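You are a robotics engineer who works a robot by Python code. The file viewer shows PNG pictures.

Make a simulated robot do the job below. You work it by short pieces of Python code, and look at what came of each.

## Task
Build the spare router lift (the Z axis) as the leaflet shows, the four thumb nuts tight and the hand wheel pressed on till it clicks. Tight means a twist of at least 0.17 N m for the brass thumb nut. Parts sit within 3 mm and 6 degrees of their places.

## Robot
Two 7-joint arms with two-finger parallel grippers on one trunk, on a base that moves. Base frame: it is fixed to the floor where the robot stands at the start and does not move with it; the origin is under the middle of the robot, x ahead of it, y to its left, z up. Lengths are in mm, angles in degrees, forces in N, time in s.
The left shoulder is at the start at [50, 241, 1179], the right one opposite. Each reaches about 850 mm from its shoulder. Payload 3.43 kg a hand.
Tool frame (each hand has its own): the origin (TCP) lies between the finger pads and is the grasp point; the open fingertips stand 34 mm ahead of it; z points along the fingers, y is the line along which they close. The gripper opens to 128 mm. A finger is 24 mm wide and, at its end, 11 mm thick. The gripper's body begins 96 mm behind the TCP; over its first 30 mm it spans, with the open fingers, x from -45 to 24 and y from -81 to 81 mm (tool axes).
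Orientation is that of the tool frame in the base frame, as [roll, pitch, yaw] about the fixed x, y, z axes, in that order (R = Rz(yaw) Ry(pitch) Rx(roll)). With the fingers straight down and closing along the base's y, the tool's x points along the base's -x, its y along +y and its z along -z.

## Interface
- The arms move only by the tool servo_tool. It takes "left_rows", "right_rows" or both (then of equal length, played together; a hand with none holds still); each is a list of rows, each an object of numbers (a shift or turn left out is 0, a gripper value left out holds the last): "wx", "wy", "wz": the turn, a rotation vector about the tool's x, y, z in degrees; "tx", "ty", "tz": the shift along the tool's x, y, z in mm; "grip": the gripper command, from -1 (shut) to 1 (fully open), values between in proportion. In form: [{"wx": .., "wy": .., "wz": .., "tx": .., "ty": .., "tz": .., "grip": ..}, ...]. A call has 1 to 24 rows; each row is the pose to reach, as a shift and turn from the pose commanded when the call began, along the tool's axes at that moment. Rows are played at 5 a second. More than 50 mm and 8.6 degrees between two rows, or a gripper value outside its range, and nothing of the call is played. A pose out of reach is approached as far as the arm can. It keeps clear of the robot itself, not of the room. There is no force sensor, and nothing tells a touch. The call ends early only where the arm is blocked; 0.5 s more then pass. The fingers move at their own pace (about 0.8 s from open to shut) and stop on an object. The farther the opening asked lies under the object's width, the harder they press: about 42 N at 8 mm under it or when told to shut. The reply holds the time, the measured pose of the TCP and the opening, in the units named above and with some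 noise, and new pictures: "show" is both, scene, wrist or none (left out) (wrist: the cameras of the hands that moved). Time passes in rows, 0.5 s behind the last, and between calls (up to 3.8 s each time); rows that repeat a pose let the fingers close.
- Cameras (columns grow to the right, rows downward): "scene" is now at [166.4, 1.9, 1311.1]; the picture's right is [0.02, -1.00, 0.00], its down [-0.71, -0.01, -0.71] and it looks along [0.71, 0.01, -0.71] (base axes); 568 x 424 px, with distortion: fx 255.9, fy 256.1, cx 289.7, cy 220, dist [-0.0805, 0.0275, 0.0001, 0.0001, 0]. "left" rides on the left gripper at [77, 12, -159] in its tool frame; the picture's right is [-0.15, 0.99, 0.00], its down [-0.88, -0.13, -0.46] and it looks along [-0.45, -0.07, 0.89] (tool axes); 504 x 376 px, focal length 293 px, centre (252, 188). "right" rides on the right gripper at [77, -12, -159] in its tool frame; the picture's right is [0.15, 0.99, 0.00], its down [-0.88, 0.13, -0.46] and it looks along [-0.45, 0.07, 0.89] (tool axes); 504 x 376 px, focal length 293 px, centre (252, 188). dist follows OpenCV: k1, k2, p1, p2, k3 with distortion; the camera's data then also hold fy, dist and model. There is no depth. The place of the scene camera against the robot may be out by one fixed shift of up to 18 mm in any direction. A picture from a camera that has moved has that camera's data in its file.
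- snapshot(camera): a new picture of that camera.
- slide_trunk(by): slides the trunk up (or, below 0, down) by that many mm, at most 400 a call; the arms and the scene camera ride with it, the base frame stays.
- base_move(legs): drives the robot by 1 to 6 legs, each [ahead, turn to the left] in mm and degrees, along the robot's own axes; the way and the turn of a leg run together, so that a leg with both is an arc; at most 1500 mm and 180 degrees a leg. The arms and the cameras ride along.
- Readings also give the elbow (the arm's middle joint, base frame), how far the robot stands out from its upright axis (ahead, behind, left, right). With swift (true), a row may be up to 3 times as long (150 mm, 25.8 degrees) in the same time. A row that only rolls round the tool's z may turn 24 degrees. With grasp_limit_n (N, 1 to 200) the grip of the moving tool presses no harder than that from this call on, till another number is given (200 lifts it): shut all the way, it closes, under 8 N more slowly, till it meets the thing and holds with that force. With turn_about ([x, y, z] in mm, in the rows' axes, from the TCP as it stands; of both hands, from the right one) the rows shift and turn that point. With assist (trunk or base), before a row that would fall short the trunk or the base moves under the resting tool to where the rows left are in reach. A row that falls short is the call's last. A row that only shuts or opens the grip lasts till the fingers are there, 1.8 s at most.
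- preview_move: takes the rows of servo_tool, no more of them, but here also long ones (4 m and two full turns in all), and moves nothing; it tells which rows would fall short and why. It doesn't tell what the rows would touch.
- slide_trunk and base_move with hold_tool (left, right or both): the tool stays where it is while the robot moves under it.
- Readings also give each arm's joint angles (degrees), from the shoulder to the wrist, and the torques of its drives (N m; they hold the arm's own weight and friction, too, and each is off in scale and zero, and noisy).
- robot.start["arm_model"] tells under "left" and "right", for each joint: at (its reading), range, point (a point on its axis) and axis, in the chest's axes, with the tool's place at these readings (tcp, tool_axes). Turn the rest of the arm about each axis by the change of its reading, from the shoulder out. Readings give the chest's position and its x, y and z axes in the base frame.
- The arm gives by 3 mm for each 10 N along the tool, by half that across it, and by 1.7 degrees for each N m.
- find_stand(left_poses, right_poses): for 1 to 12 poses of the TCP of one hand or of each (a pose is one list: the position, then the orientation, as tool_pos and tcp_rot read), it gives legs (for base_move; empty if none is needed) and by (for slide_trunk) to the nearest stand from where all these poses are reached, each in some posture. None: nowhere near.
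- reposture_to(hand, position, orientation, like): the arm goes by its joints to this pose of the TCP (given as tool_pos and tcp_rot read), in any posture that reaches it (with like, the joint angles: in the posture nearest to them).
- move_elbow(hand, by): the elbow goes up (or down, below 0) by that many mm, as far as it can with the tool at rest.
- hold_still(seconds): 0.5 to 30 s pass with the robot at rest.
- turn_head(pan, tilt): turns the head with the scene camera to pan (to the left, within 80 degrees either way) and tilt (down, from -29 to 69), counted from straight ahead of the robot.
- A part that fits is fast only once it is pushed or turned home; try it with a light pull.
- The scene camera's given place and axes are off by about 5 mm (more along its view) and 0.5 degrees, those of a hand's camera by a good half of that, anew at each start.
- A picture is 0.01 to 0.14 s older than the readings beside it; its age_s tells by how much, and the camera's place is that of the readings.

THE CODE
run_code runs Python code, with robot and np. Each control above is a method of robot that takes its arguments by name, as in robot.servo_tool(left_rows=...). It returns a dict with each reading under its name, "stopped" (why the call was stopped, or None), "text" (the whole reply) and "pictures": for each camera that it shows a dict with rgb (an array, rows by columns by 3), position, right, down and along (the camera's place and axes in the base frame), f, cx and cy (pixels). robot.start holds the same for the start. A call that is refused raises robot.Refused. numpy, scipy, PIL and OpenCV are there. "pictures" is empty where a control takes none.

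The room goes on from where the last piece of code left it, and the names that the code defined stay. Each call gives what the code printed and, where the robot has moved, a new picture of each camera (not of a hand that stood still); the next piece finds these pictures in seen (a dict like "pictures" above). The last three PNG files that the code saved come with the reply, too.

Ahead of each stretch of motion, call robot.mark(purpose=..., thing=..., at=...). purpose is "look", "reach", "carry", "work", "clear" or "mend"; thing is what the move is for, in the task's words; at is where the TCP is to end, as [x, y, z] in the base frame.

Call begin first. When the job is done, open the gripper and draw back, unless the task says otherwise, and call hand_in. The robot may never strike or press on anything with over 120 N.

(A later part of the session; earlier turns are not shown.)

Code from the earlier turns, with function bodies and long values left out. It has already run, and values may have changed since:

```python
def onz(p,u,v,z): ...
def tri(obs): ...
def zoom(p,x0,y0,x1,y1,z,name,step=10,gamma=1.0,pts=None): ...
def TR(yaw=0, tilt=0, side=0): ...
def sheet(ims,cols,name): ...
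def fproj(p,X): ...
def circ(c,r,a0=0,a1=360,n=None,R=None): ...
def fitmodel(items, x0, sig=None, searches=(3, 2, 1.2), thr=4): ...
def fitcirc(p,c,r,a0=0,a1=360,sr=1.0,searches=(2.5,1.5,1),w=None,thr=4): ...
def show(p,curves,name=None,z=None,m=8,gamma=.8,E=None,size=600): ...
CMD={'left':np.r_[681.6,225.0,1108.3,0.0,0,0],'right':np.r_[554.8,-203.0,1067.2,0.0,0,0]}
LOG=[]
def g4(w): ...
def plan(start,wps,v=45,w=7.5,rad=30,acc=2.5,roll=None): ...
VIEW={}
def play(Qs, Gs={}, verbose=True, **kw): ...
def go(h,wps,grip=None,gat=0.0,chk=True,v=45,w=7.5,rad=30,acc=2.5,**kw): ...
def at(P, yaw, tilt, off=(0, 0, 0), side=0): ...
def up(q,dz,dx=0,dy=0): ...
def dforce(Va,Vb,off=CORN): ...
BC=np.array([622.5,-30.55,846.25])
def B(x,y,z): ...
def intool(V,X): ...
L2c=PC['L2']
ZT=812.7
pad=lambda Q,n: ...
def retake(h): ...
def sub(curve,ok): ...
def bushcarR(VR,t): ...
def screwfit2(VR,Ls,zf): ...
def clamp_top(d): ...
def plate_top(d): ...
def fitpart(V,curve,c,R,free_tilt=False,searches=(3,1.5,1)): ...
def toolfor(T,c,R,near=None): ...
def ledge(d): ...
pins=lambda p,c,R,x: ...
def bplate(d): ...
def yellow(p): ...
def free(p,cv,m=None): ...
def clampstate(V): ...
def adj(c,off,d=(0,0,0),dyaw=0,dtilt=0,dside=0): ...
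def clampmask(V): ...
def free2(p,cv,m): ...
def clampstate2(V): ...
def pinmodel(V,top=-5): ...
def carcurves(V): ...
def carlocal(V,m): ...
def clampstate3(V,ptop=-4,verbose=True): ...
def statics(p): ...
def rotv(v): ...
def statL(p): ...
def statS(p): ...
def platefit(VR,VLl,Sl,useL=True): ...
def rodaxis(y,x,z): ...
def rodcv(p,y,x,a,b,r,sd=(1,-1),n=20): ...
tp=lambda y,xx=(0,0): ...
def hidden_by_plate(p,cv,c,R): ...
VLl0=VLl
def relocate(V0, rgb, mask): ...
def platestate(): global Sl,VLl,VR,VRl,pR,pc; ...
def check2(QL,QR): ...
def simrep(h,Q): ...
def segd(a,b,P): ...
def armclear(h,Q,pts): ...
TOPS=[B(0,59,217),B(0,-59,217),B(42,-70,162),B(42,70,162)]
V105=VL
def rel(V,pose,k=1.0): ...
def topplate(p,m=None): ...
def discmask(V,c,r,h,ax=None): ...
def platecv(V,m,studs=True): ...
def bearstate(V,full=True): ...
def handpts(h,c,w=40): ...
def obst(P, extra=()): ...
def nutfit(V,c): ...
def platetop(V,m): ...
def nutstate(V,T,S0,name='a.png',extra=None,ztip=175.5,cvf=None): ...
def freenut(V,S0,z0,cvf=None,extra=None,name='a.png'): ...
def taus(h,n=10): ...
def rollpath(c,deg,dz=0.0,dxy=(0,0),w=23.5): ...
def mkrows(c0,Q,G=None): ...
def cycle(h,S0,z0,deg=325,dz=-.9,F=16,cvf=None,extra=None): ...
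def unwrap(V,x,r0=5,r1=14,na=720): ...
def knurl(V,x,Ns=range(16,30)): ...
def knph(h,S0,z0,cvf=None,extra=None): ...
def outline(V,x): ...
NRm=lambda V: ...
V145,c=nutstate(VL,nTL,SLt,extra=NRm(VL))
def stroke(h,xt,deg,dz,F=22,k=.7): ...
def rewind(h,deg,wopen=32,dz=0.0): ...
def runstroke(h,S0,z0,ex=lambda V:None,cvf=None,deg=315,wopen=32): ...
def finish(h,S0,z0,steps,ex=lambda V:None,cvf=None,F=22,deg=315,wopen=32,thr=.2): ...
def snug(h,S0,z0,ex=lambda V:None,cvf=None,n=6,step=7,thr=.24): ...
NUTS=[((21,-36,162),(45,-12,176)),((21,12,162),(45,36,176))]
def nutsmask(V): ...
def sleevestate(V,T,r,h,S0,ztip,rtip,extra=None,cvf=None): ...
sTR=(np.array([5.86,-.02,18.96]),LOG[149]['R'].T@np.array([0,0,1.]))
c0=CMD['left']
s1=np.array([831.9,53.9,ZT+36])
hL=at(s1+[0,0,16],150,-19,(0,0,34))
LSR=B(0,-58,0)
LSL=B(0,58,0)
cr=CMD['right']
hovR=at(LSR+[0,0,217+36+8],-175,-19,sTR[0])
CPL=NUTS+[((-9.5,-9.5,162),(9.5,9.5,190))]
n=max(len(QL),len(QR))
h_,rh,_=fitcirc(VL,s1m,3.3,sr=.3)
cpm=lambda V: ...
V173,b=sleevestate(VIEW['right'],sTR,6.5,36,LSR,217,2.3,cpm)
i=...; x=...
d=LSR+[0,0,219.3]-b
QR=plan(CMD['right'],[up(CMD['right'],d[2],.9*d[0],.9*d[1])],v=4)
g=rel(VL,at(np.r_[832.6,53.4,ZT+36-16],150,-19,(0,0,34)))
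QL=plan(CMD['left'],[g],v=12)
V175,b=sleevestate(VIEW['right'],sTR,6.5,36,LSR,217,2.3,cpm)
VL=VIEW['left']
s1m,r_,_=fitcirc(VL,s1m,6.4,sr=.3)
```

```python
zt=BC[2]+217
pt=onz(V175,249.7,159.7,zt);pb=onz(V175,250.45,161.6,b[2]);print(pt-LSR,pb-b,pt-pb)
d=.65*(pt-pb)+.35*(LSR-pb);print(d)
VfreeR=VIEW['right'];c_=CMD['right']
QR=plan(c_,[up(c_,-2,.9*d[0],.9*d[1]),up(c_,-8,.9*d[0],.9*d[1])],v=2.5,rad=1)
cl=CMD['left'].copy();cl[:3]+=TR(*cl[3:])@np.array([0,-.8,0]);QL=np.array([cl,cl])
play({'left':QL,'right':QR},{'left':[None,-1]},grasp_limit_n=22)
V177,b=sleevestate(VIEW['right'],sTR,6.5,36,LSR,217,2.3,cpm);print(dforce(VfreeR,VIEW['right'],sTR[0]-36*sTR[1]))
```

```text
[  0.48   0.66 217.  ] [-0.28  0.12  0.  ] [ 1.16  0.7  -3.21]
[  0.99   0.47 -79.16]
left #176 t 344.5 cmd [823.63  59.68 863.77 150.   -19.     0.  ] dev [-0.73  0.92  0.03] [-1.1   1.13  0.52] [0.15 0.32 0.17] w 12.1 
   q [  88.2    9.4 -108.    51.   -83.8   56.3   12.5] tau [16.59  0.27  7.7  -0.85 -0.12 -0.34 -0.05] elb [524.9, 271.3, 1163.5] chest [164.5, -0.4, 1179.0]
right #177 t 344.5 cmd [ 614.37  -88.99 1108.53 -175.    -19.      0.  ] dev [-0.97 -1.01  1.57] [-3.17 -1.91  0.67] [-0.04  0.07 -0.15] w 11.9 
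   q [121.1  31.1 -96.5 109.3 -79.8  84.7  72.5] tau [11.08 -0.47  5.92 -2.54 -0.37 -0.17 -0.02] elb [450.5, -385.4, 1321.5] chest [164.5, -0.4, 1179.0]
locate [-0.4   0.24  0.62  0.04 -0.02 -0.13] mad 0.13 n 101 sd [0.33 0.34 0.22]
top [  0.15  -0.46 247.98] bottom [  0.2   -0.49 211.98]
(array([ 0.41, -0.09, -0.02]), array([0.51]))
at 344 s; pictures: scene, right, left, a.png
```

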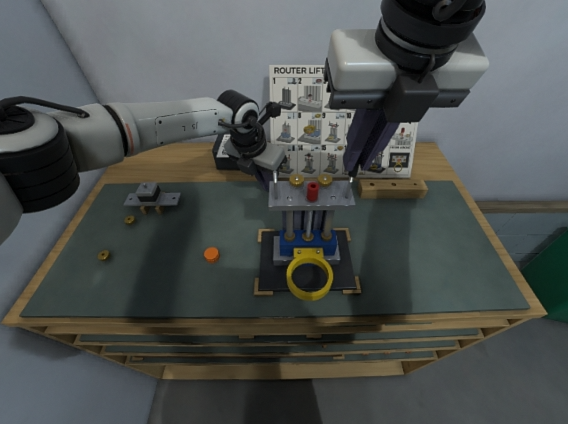

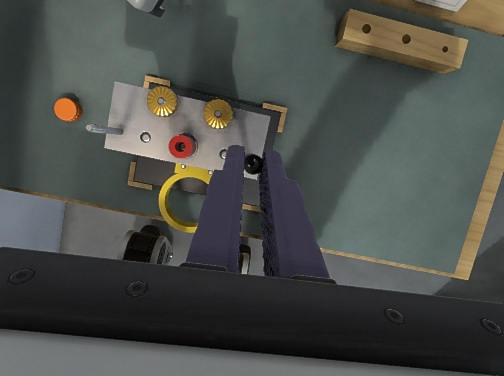

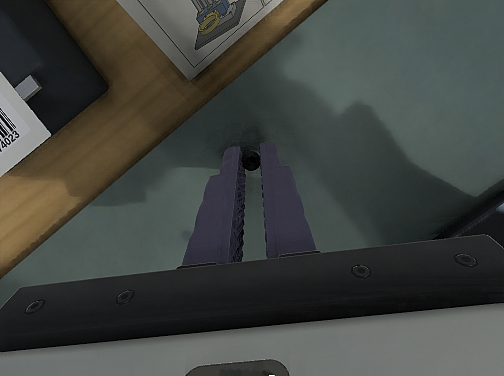

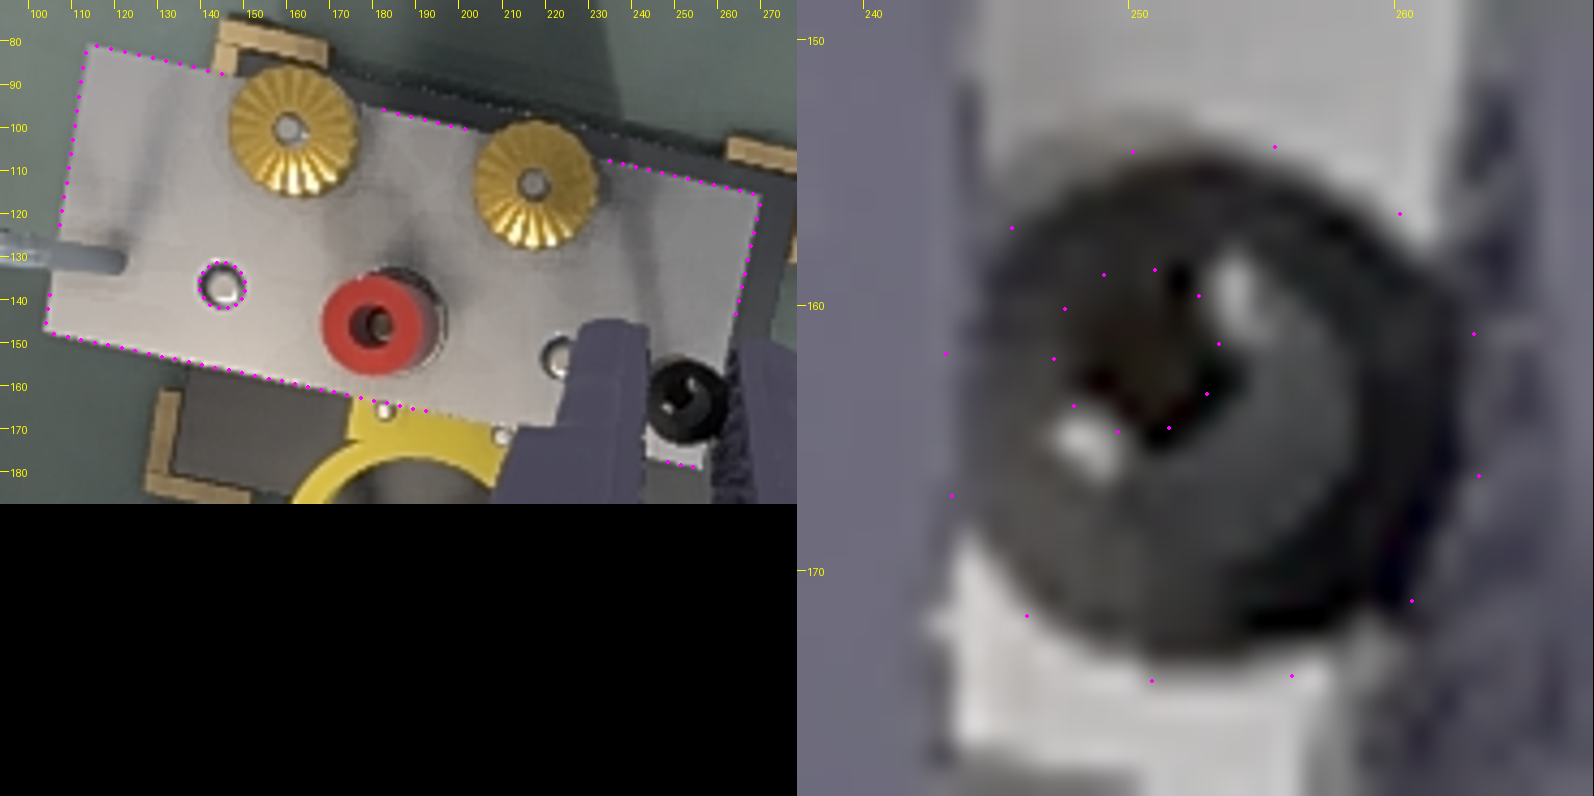

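```python
c_=CMD['right'];tgt=up(c_,-49.8,0,.4)
robot.mark(purpose='carry',thing='spacer',at=list(tgt[:3]))
go('right',[up(c_,-6,0,.4),tgt],v=9,rad=3)
V178,b=sleevestate(VIEW['right'],sTR,6.5,36,LSR,216,2.3,cpm);print(dforce(VfreeR,VIEW['right'],sTR[0]-36*sTR[1]))
VL=LOG[176];s1m,r_,_=fitcirc(VL,s1m,6.4,sr=.3);h_,rh,_=fitcirc(VL,s1m,3.3,sr=.3);print(intool(VL,s1m),r_,intool(VL,h_),rh)
show(retake('left'),[circ(s1m,6.4,n=8)],'b.png',size=500,m=8,gamma=.4)
```

```text
right #178 t 346.8 cmd [ 614.37  -88.59 1058.73 -175.    -19.      0.  ] dev [-1.87 -0.11  2.37] [-1.78 -0.01  2.2 ] [-0.12 -0.07 -0.18] w 11.9 
   q [ 117.6   31.3 -100.8  113.3  -85.4   79.7   76.2] tau [11.22 -1.07  5.12 -1.86 -0.21 -0.15 -0.01] elb [457.2, -384.6, 1304.4] chest [164.5, -0.4, 1179.1]
locate [-1.03 -0.61  0.29  0.05 -0.01 -0.11] mad 0.13 n 102 sd [0.27 0.28 0.16]
top [ -0.18   0.53 199.04] bottom [ -0.04   0.52 163.04]
(array([ 0.68, -0.11,  1.32]), array([2.26]))
[ 6.06  0.01 18.25] 6.3639280146573665 [ 6.    0.04 18.23] 3.2832355619170377
at 347 s; pictures: scene, right, a.png, b.png
```

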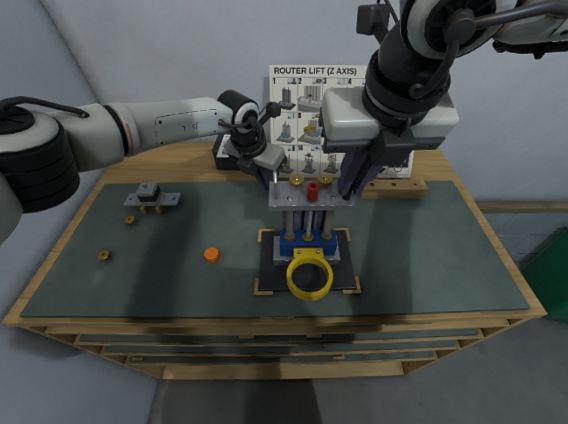

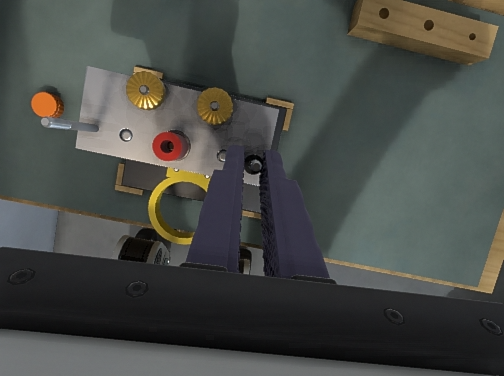

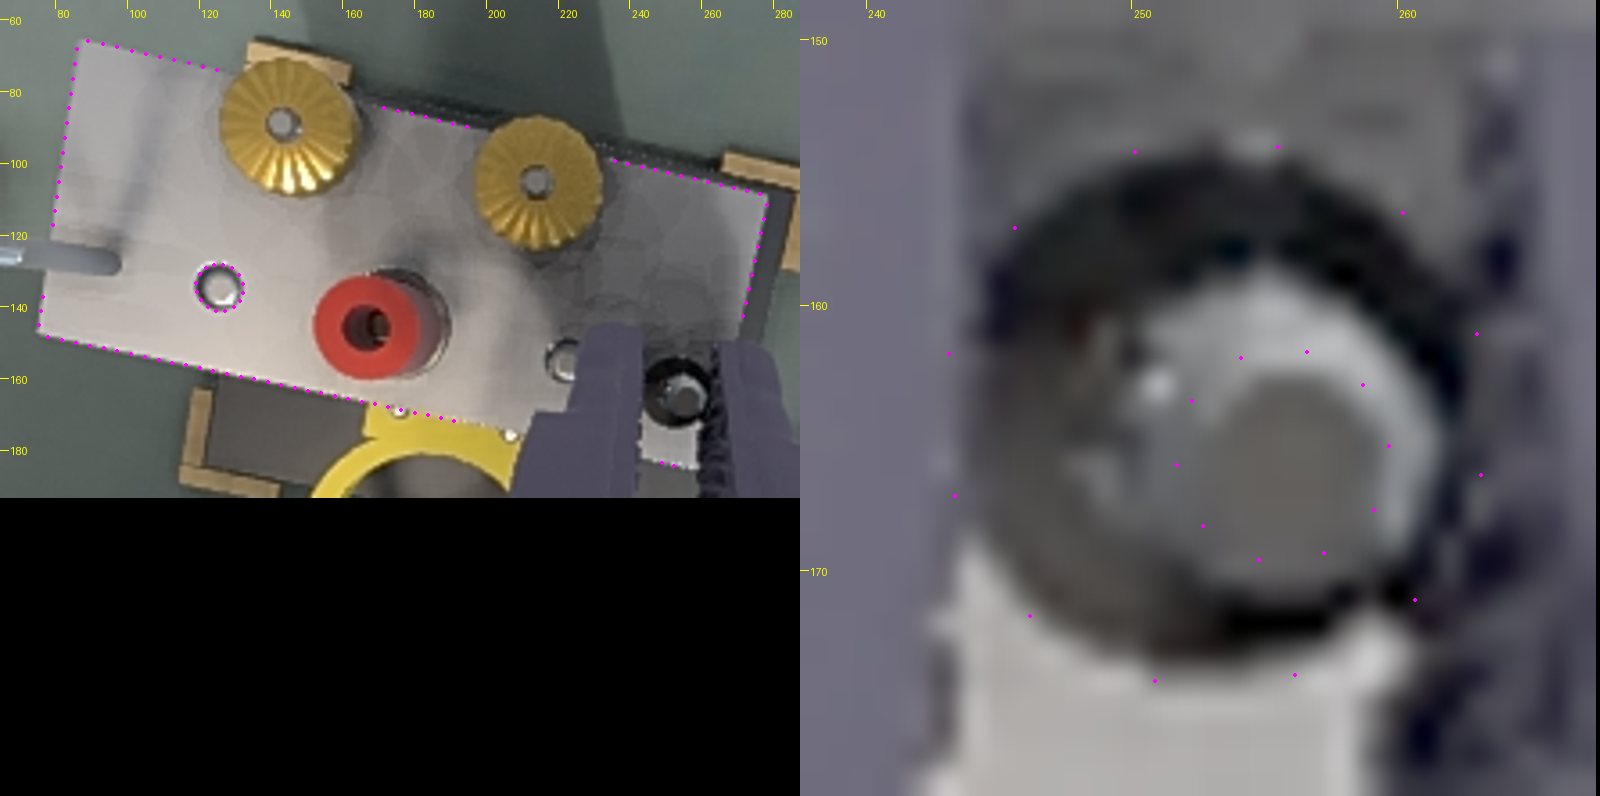

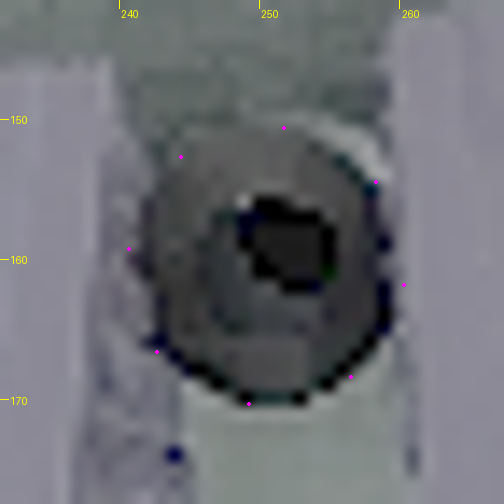

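```python
sTL=(np.array([6.03,.03,18.24]),LOG[176]['R'].T@np.array([0,0,1.]))
cr=CMD['right'];park=np.r_[625,-270,1130,-175,-12,0]
QR=plan(cr,[up(cr,60),park],rad=25,v=40)
cl=CMD['left'];hovL=at(LSL+[0,0,216.5+36+8],155,-19,sTL[0])
QL=plan(cl,[up(cl,170,-10,0),up(hovL,24,45,5),hovL],rad=[90,30],v=40)
print(len(QL),len(QR),check2(QL,QR));simrep('left',QL);simrep('right',QR)
print([round(obst(np.vstack([handpts('left',q,12),q[:3]+TR(*q[3:])@sTL[0]+circ([0,0,-36],6.5,n=8)[0]]),CPL)) for q in QL])
n=max(len(QL),len(QR));print([round(np.linalg.norm(handpts('left',a)[:,None]-handpts('right',b)[None],axis=2).min()) for a,b in zip(pad(QL,n),pad(QR,n))])
robot.mark(purpose='clear',thing='spacer',at=list(park[:3]))
robot.servo_tool(right_rows=[{'grip':g4(24)}],grasp_limit_n=200)
robot.mark(purpose='carry',thing='spacer',at=list(hovL[:3]))
play({'left':QL,'right':QR})
spm=lambda V:cpm(V)|discmask(V,LSR+[0,0,198],7,36)
V180,b=sleevestate(VIEW['left'],sTL,6.5,36,LSL,216.5,2.3,spm);print(fproj(V180,b[None]))
```

```text
every row is in reach
13 9 True
left q end [124.  25. -98. 104. -74.  78.  53.] qmin [  89.    9. -108.   51.  -84.   57.   12.] qmax [124.  25. -98. 104. -73.  79.  53.] err 0.0 elbow end [ 455.  353. 1339.] max|y| 353.0
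right q end [123.  55. -98. 104. -75.  95.  44.] qmin [ 118.   31. -100.  104.  -85.   80.   44.] qmax [123.  55. -97. 113. -75.  95.  76.] err 0.0 elbow end [ 377. -485. 1281.] max|y| 485.0
[37, 42, 49, 54, 71, 79, 87, 73, 64, 53, 28, 11, 8]
[118, 117, 124, 146, 168, 170, 176, 178, 170, 160, 157, 159, 158]
left #179 t 351.0 cmd [ 611.05   32.39 1122.03  155.    -19.      0.  ] dev [-0.35  1.61 -0.03] [0.35 1.88 0.38] [0.05 0.14 0.16] w 12.0 
   q [124.1  25.2 -98.1 104.2 -73.5  77.8  53.4] tau [10.59  0.58  9.11 -2.77 -0.23 -0.17 -0.03] elb [456.8, 356.4, 1341.1] chest [164.6, -0.5, 1178.1]
right #180 t 351.0 cmd [ 625. -270. 1130. -175.  -12.    0.] dev [-2.2 -0.7  0.1] [-3.26 -0.13  0.1 ] [-0.08 -0.19  0.09] w 23.9 
   q [123.   55.5 -97.7 104.6 -75.6  95.5  44.2] tau [ 9.9  -4.82  5.99 -1.55 -0.29 -0.15 -0.01] elb [376.3, -484.1, 1279.4] chest [164.6, -0.5, 1178.1]
locate [-1.71 -0.75  1.17 -0.04  0.   -0.03] mad 0.17 n 100 sd [0.35 0.36 0.26]
top [ -1.76   0.87 261.81] bottom [ -1.66   0.8  225.81]
[[252.65 157.9 ]]
at 351 s; pictures: scene, right, left, a.png
```

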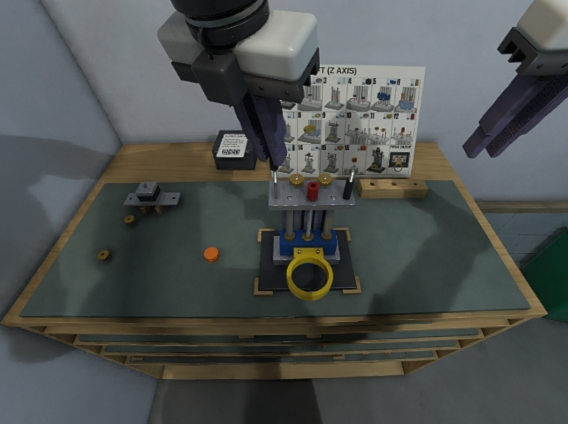

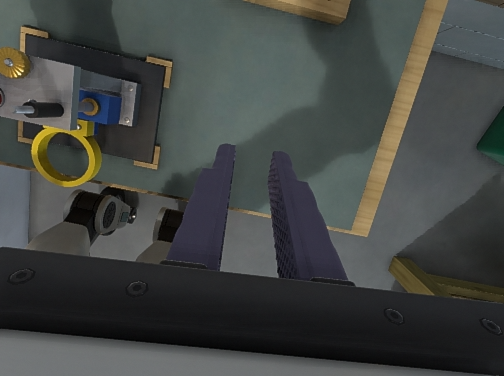

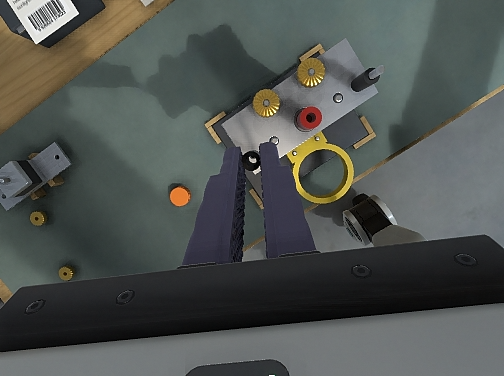

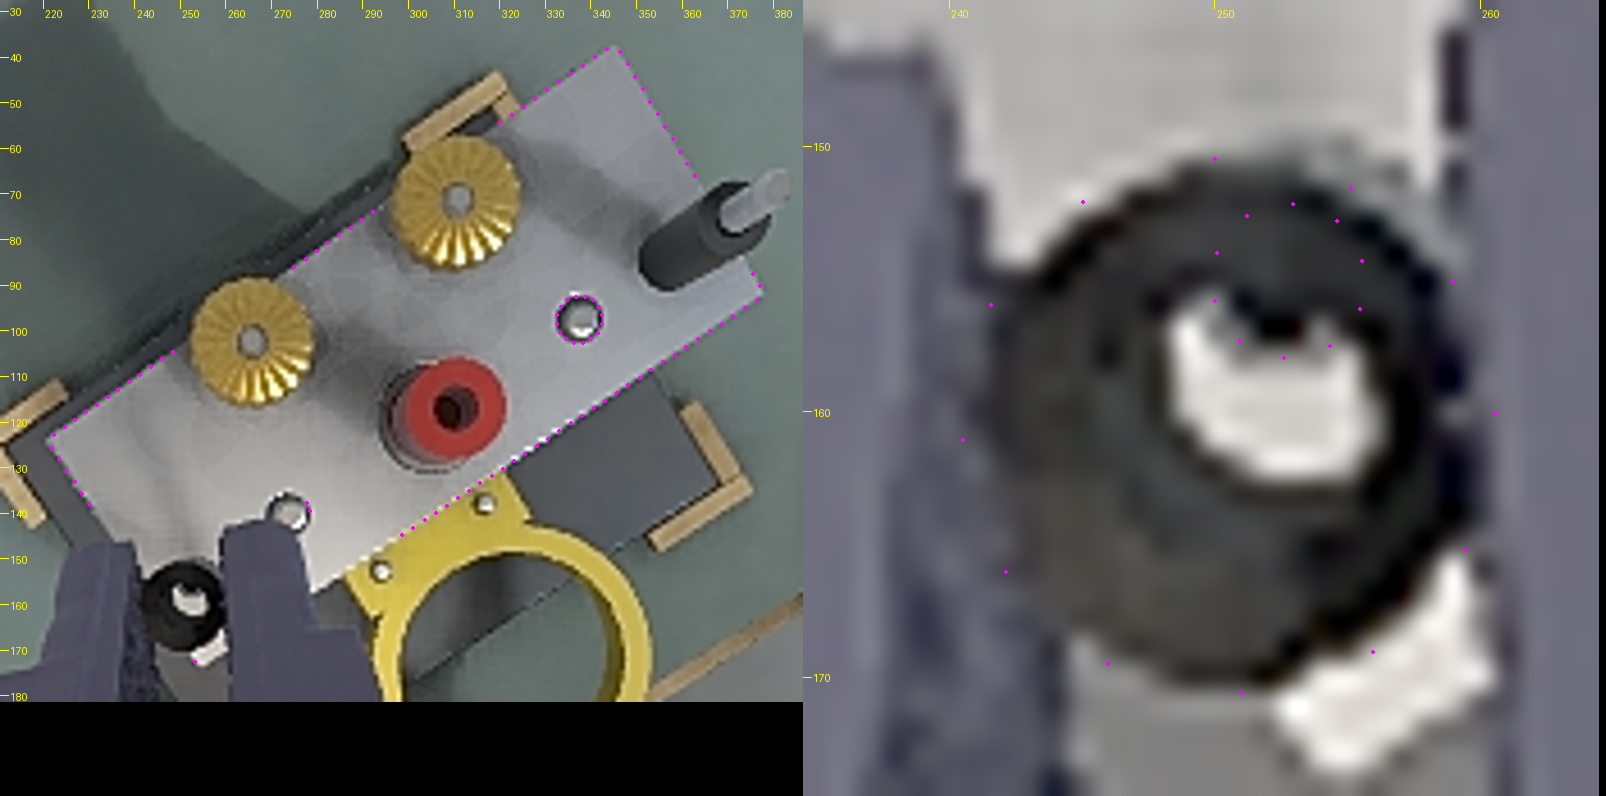

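```python
d=LSL+[0,0,219.8]-b+[.25,-.05,0]
go('left',up(CMD['left'],d[2],.85*d[0],.85*d[1]),v=4)
V181,b=sleevestate(VIEW['left'],sTL,6.5,36,LSL,216.5,2.3,spm);print(fproj(V181,b[None]))
```

```text
left #181 t 351.9 cmd [ 612.68   31.69 1116.03  155.    -19.      0.  ] dev [ 0.52  1.41 -0.43] [-0.25  3.35  0.87] [0.01 0.15 0.25] w 12.0 
   q [124.3  25.1 -99.4 104.5 -73.7  76.5  53.4] tau [10.99  0.75  8.47 -2.84 -0.38 -0.29 -0.03] elb [457.3, 356.5, 1341.2] chest [164.6, -0.4, 1179.0]
locate [-2.09 -0.58  1.9  -0.02  0.01  0.1 ] mad 0.08 n 99 sd [0.35 0.35 0.23]
top [ -0.42   0.98 256.58] bottom [ -0.35   0.88 220.58]
[[252.65 157.9 ]]
at 352 s; pictures: scene, left, a.png
```

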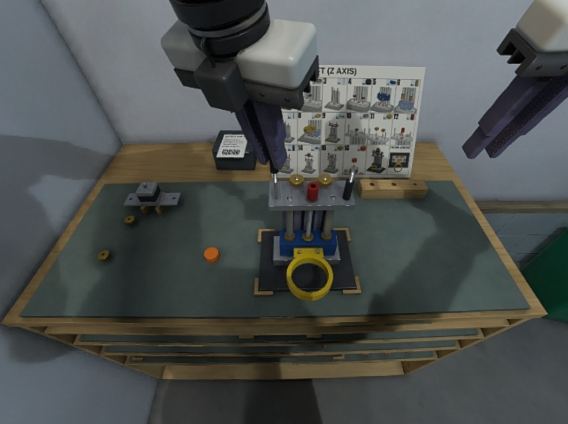

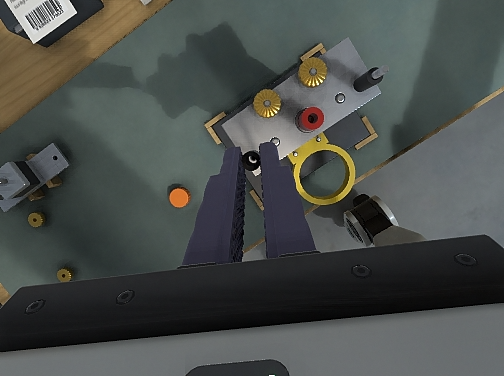

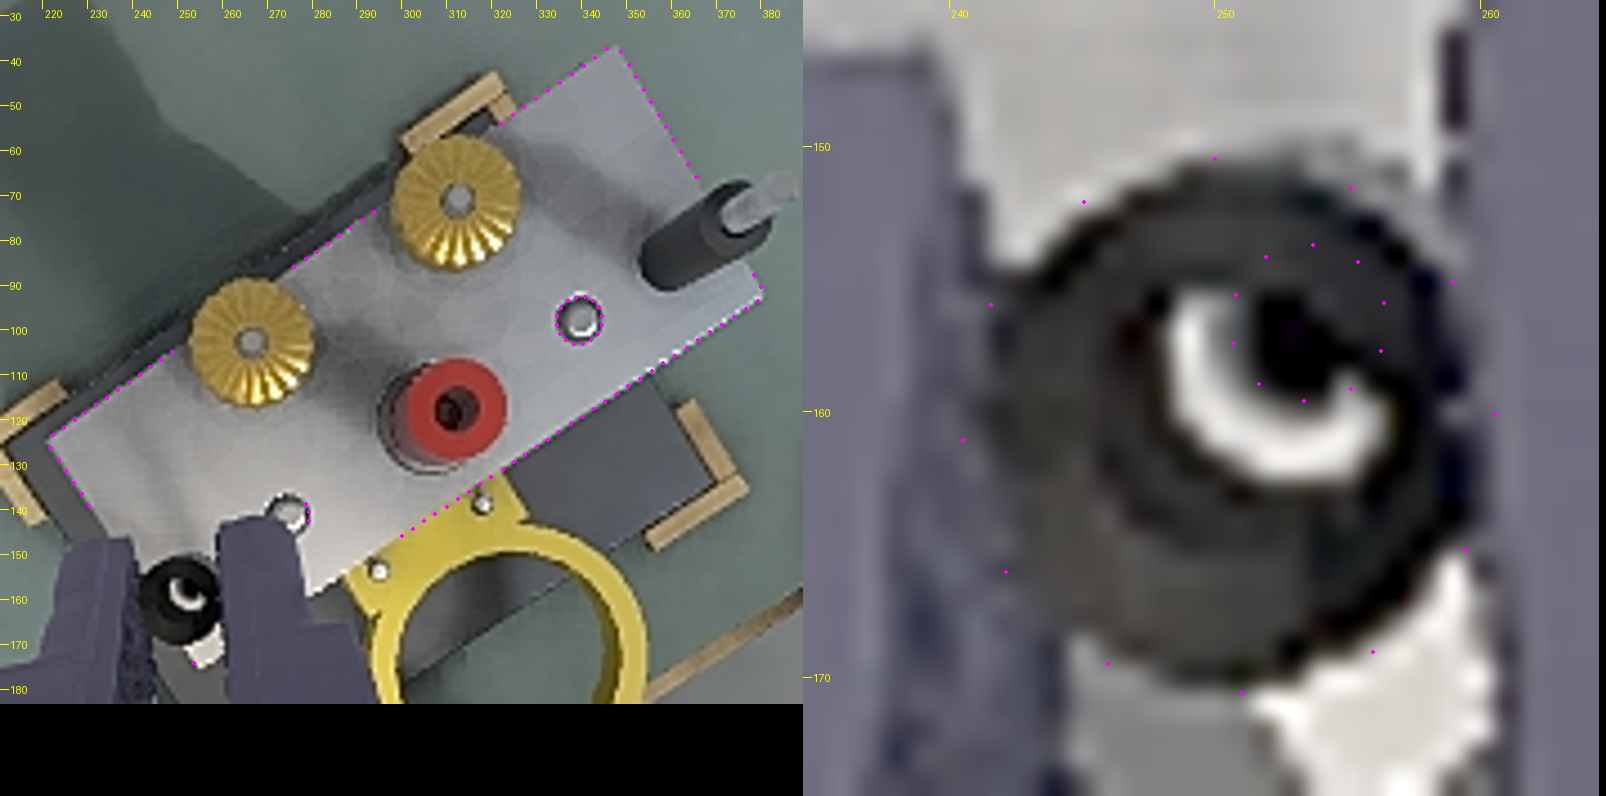

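```python
pt=onz(V181,253.8,156.7,zt);pb=onz(V181,252.7,158.25,b[2]);d=pt-pb;print(d)
VfreeL=VIEW['left'];c_=CMD['left']
go('left',[up(c_,-1.5,.9*d[0],.9*d[1]),up(c_,-8.5,.9*d[0],.9*d[1])],v=2.5,rad=1)
V182,b=sleevestate(VIEW['left'],sTL,6.5,36,LSL,216.5,2.3,spm);print(dforce(VfreeL,VIEW['left'],sTL[0]-36*sTL[1]))
```

```text
[ 0.48 -1.18 -3.58]
left #182 t 353.5 cmd [ 613.11   30.63 1107.53  155.    -19.      0.  ] dev [-0.11  0.67  0.47] [-0.39  1.52 -0.1 ] [0.05 0.17 0.03] w 12.0 
   q [ 123.6   24.6 -100.   105.   -74.7   75.8   54.2] tau [10.46 -0.2   9.19 -2.27 -0.14 -1.02  0.01] elb [459.1, 351.5, 1338.0] chest [164.5, -0.2, 1179.0]
locate [-1.7   0.34  1.73 -0.02  0.01  0.03] mad 0.12 n 97 sd [0.34 0.35 0.23]
top [  0.04  -0.37 247.87] bottom [  0.16  -0.36 211.87]
(array([0.16, 2.83, 0.92]), array([-0.92]))
at 353 s; pictures: scene, left, a.png
```

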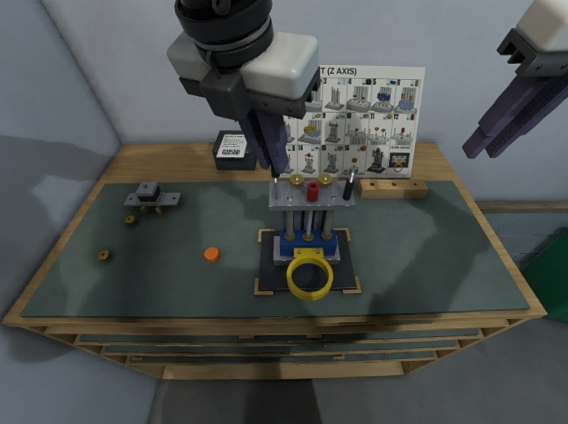

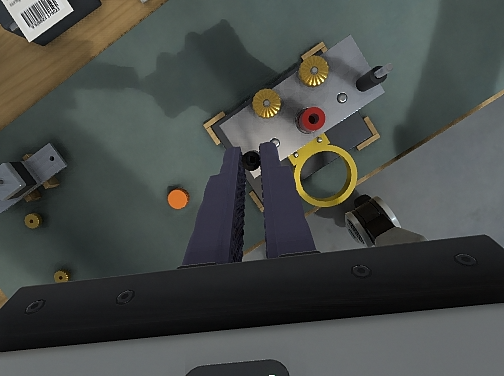

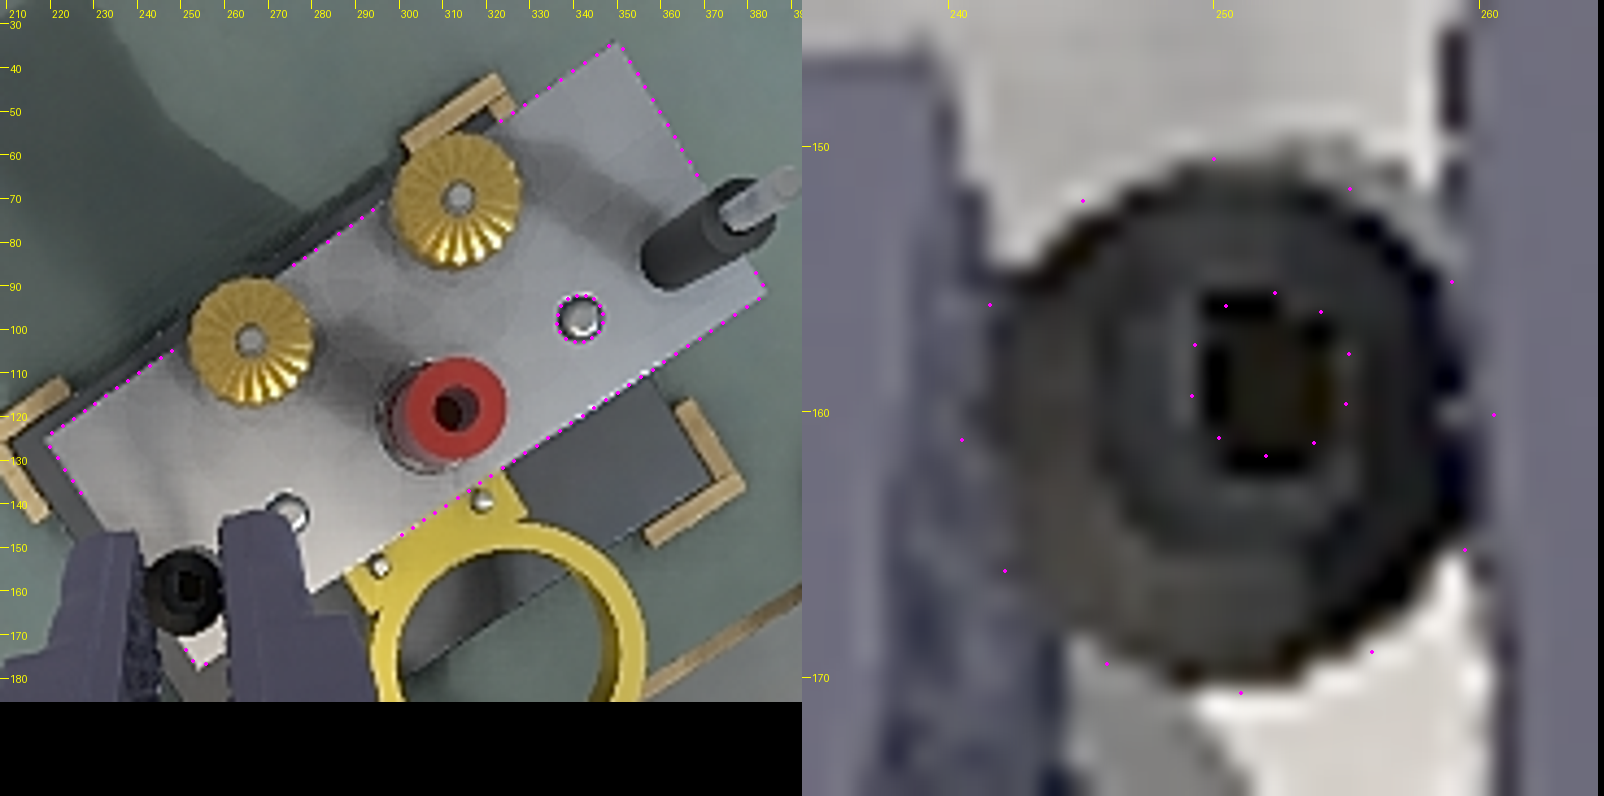

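```python
c_=CMD['left'];tgt=up(c_,-48.8,0,.6)
go('left',[up(c_,-6,0,.6),tgt],v=9,rad=3)
V183,b=sleevestate(VIEW['left'],sTL,6.5,36,LSL,216.5,2.3,spm);print(dforce(VfreeL,VIEW['left'],sTL[0]-36*sTL[1]))
best=[]
Pm=np.array([789,362,860.])
for k,V in list(enumerate(LOG))+[('L2c',L2c),('V145',V145)]:
    d=(Pm-V['position'])@V['along']
    if d>0:
        uv=fproj(V,Pm[None])[0]
        if 15<uv[0]<490 and 15<uv[1]<262: best.append((round(np.linalg.norm(Pm-V['position'])),k,uv.round(),V))
best.sort(key=lambda a:a[0]);print([b_[:3] for b_ in best[:30]])
```

```text
left #183 t 355.2 cmd [ 613.11   31.23 1058.73  155.    -19.      0.  ] dev [-0.31  0.47  1.67] [-0.6   1.85  1.12] [ 0.09 -0.06  0.17] w 12.0 
   q [ 119.5   25.1 -103.3  109.2  -80.9   71.    58.1] tau [10.4   0.78  8.03 -1.78  0.19 -0.36  0.02] elb [471.2, 355.5, 1316.7] chest [164.5, -0.4, 1179.1]
locate [-1.81 -0.1   0.64 -0.03  0.01 -0.04] mad 0.16 n 106 sd [0.28 0.28 0.17]
top [ -0.22  -0.22 199.24] bottom [ -0.01  -0.35 163.24]
(array([1.71, 0.56, 1.39]), array([3.03]))
[(207, 22, array([ 28., 164.])), (275, 105, array([279., 241.])), (465, 'L2c', array([353., 161.])), (474, 26, array([290., 138.])), (537, 13, array([488., 233.])), (540, 12, array([488., 229.])), (543, 11, array([482., 224.])), (553, 10, array([478., 218.])), (556, 163, array([479., 247.])), (568, 62, array([475., 175.])), (571, 61, array([473., 173.])), (575, 181, array([ 16., 179.])), (579, 60, array([470., 163.])), (581, 179, array([ 19., 177.])), (619, 79, array([475., 182.]))]
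at 355 s; pictures: scene, left, a.png
```

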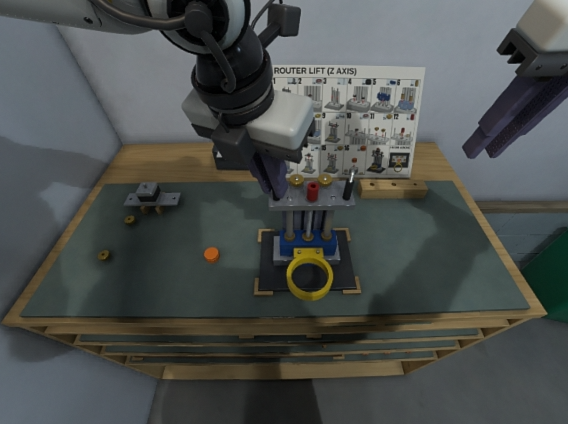

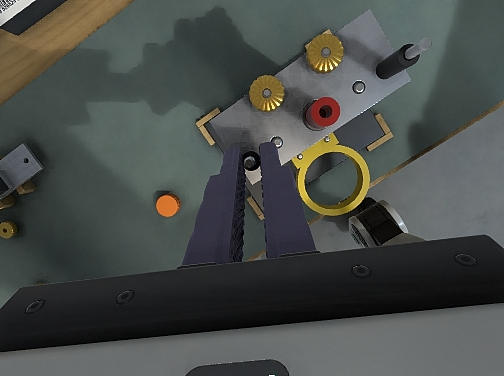

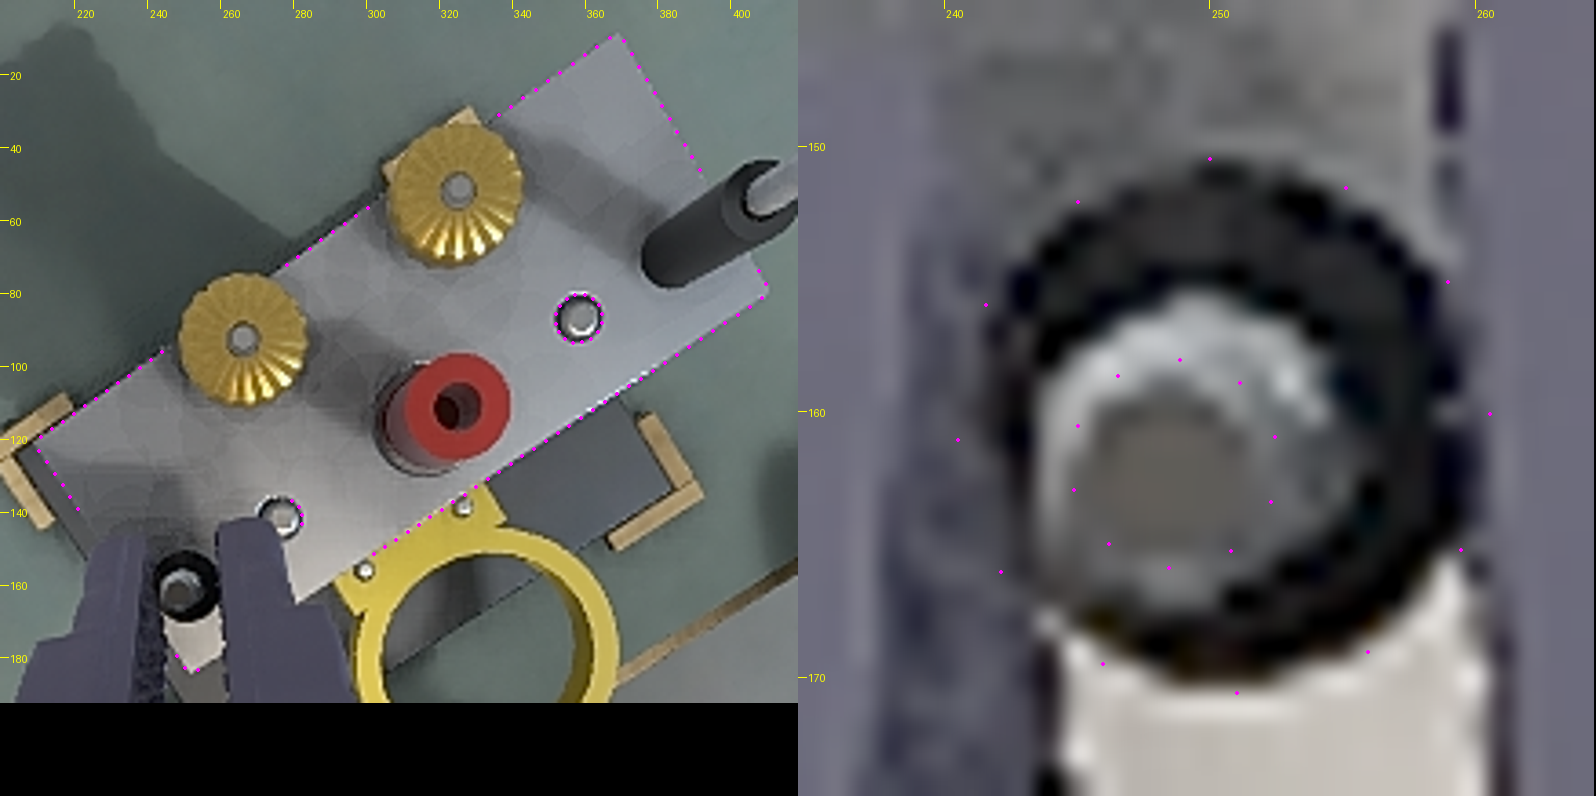

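```python
a=zoom(LOG[22],0,90,130,260,5,None,10,.7);b_=zoom(L2c,300,120,410,200,8,None,10,.7);c_=zoom(LOG[26],240,100,350,180,8,None,10,.7);d_=zoom(V180,0,130,90,230,8,None,10,.7)
sheet([a,b_,c_,d_],2,'a.png')
```

```text
at 355 s; pictures: a.png
```

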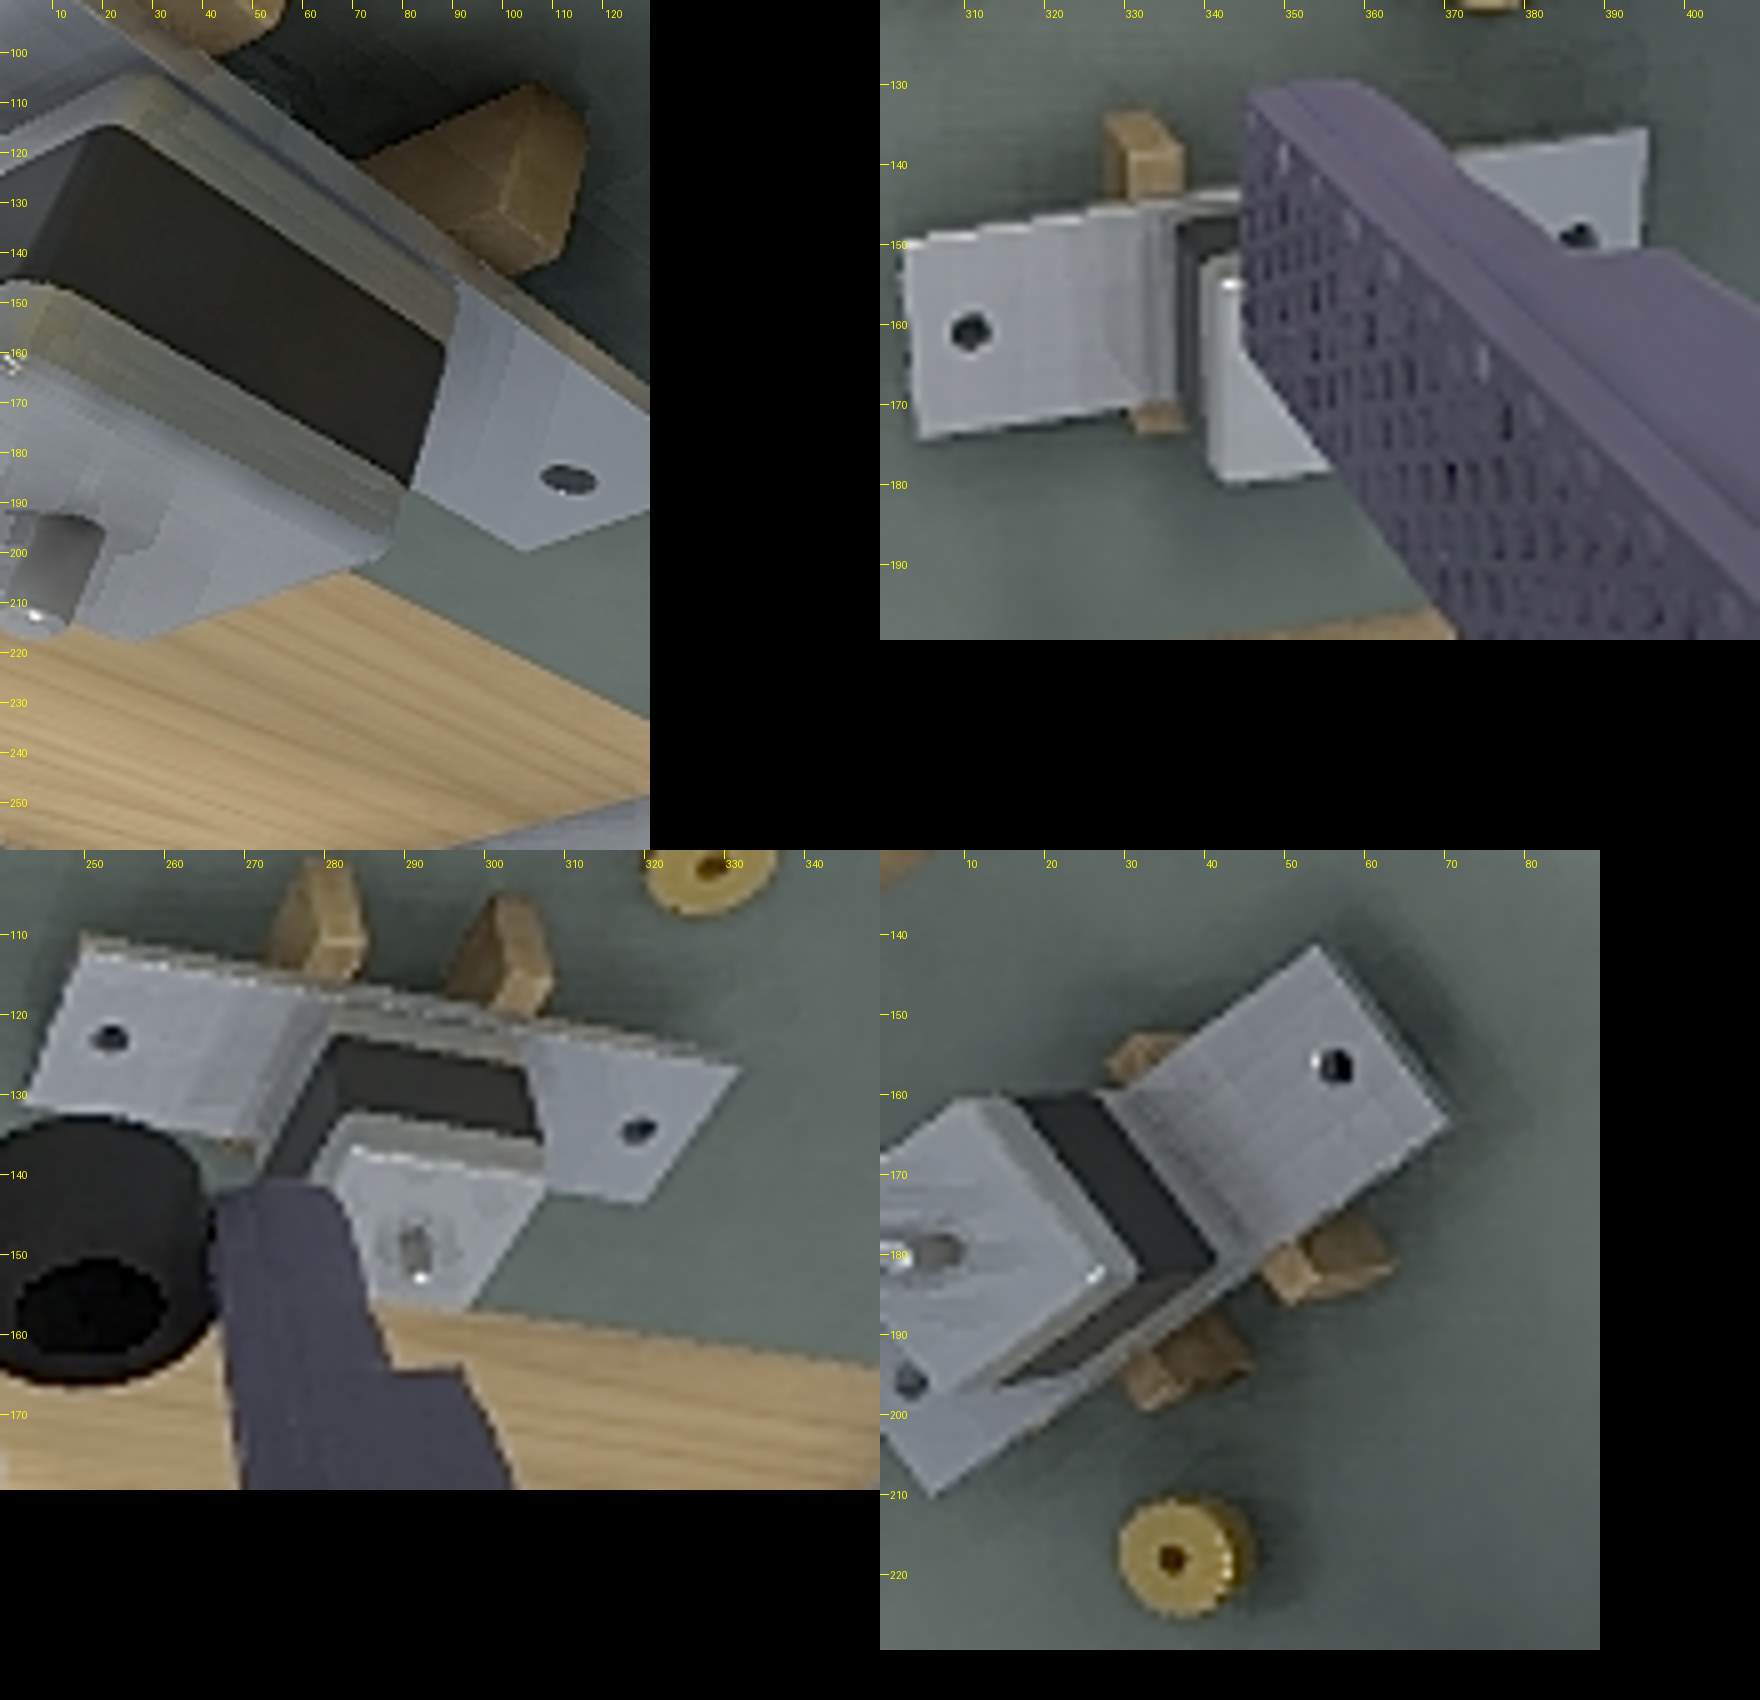

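```python
A26=LOG[26];A22=LOG[22]
hr,e=tri([(L2c,310.7,161),(A26,253.3,123),(V180,56.3,156.5),(VLl0,438.8,88.8),(V105,264.8,187.5)]);print(hr,e)
hl_,e=tri([(L2c,386.7,148.8),(A26,319.3,134.5),(V180,3.3,195.8),(A22,113,185.3)]);print(hl_,e)
print('tip',tri([(A26,292,153.5),(A22,6,213.5),(V180,.5,180.5)]))
print('base',tri([(A26,291.3,147.7),(A22,13,196),(V180,7.5,179.5)]))
print('FR',tri([(L2c,302.3,149.8),(A26,249.5,111.8),(V180,70.5,163),(VLl0,420.3,78.5)]));print('BR',tri([(L2c,304.3,174.2),(A26,242.2,131.2),(V180,54,141.3),(VLl0,432.7,110)]))
print('FL',tri([(L2c,395.5,135.7),(A26,332,127)]))
print(np.linalg.norm(hl_-hr),np.degrees(np.arctan2(*(hl_-hr)[1::-1]))-90)
```

```text
[788.5  303.47 840.73] [array([0.4, 0.4]), array([ 0.4, -0.1]), array([ 0. , -0.4]), array([-0.4,  0.5]), array([ 1.3, -0.6])]
[784.79 417.56 843.2 ] [array([-0.6,  0.9]), array([ 0.4, -0.4]), array([0.1, 0.3]), array([0.4, 0.4])]
tip (array([786.89, 360.85, 893.27]), [array([ 0.6, -0.1]), array([-0.9,  1. ]), array([ 0.7, -0.4])])
base (array([786.34, 360.48, 882.85]), [array([0.2, 0.2]), array([-0.1, -0.1]), array([ 0.3, -0.1])])
FR (array([767.82, 291.22, 840.52]), [array([0. , 0.3]), array([ 0.6, -0.3]), array([-0.3, -0.2]), array([-1.2,  0.2])])
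BR (array([808.84, 291.53, 841.64]), [array([0.1, 0.2]), array([ 0.6, -0.1]), array([-0.2, -0.2]), array([-1. ,  0.1])])
FL (array([764.5 , 429.43, 843.7 ]), [array([-0.3,  0.2]), array([ 0.3, -0. ])])
114.17070528885687 1.8610020461156012
at 355 s; pictures: none, as the robot has not moved
```

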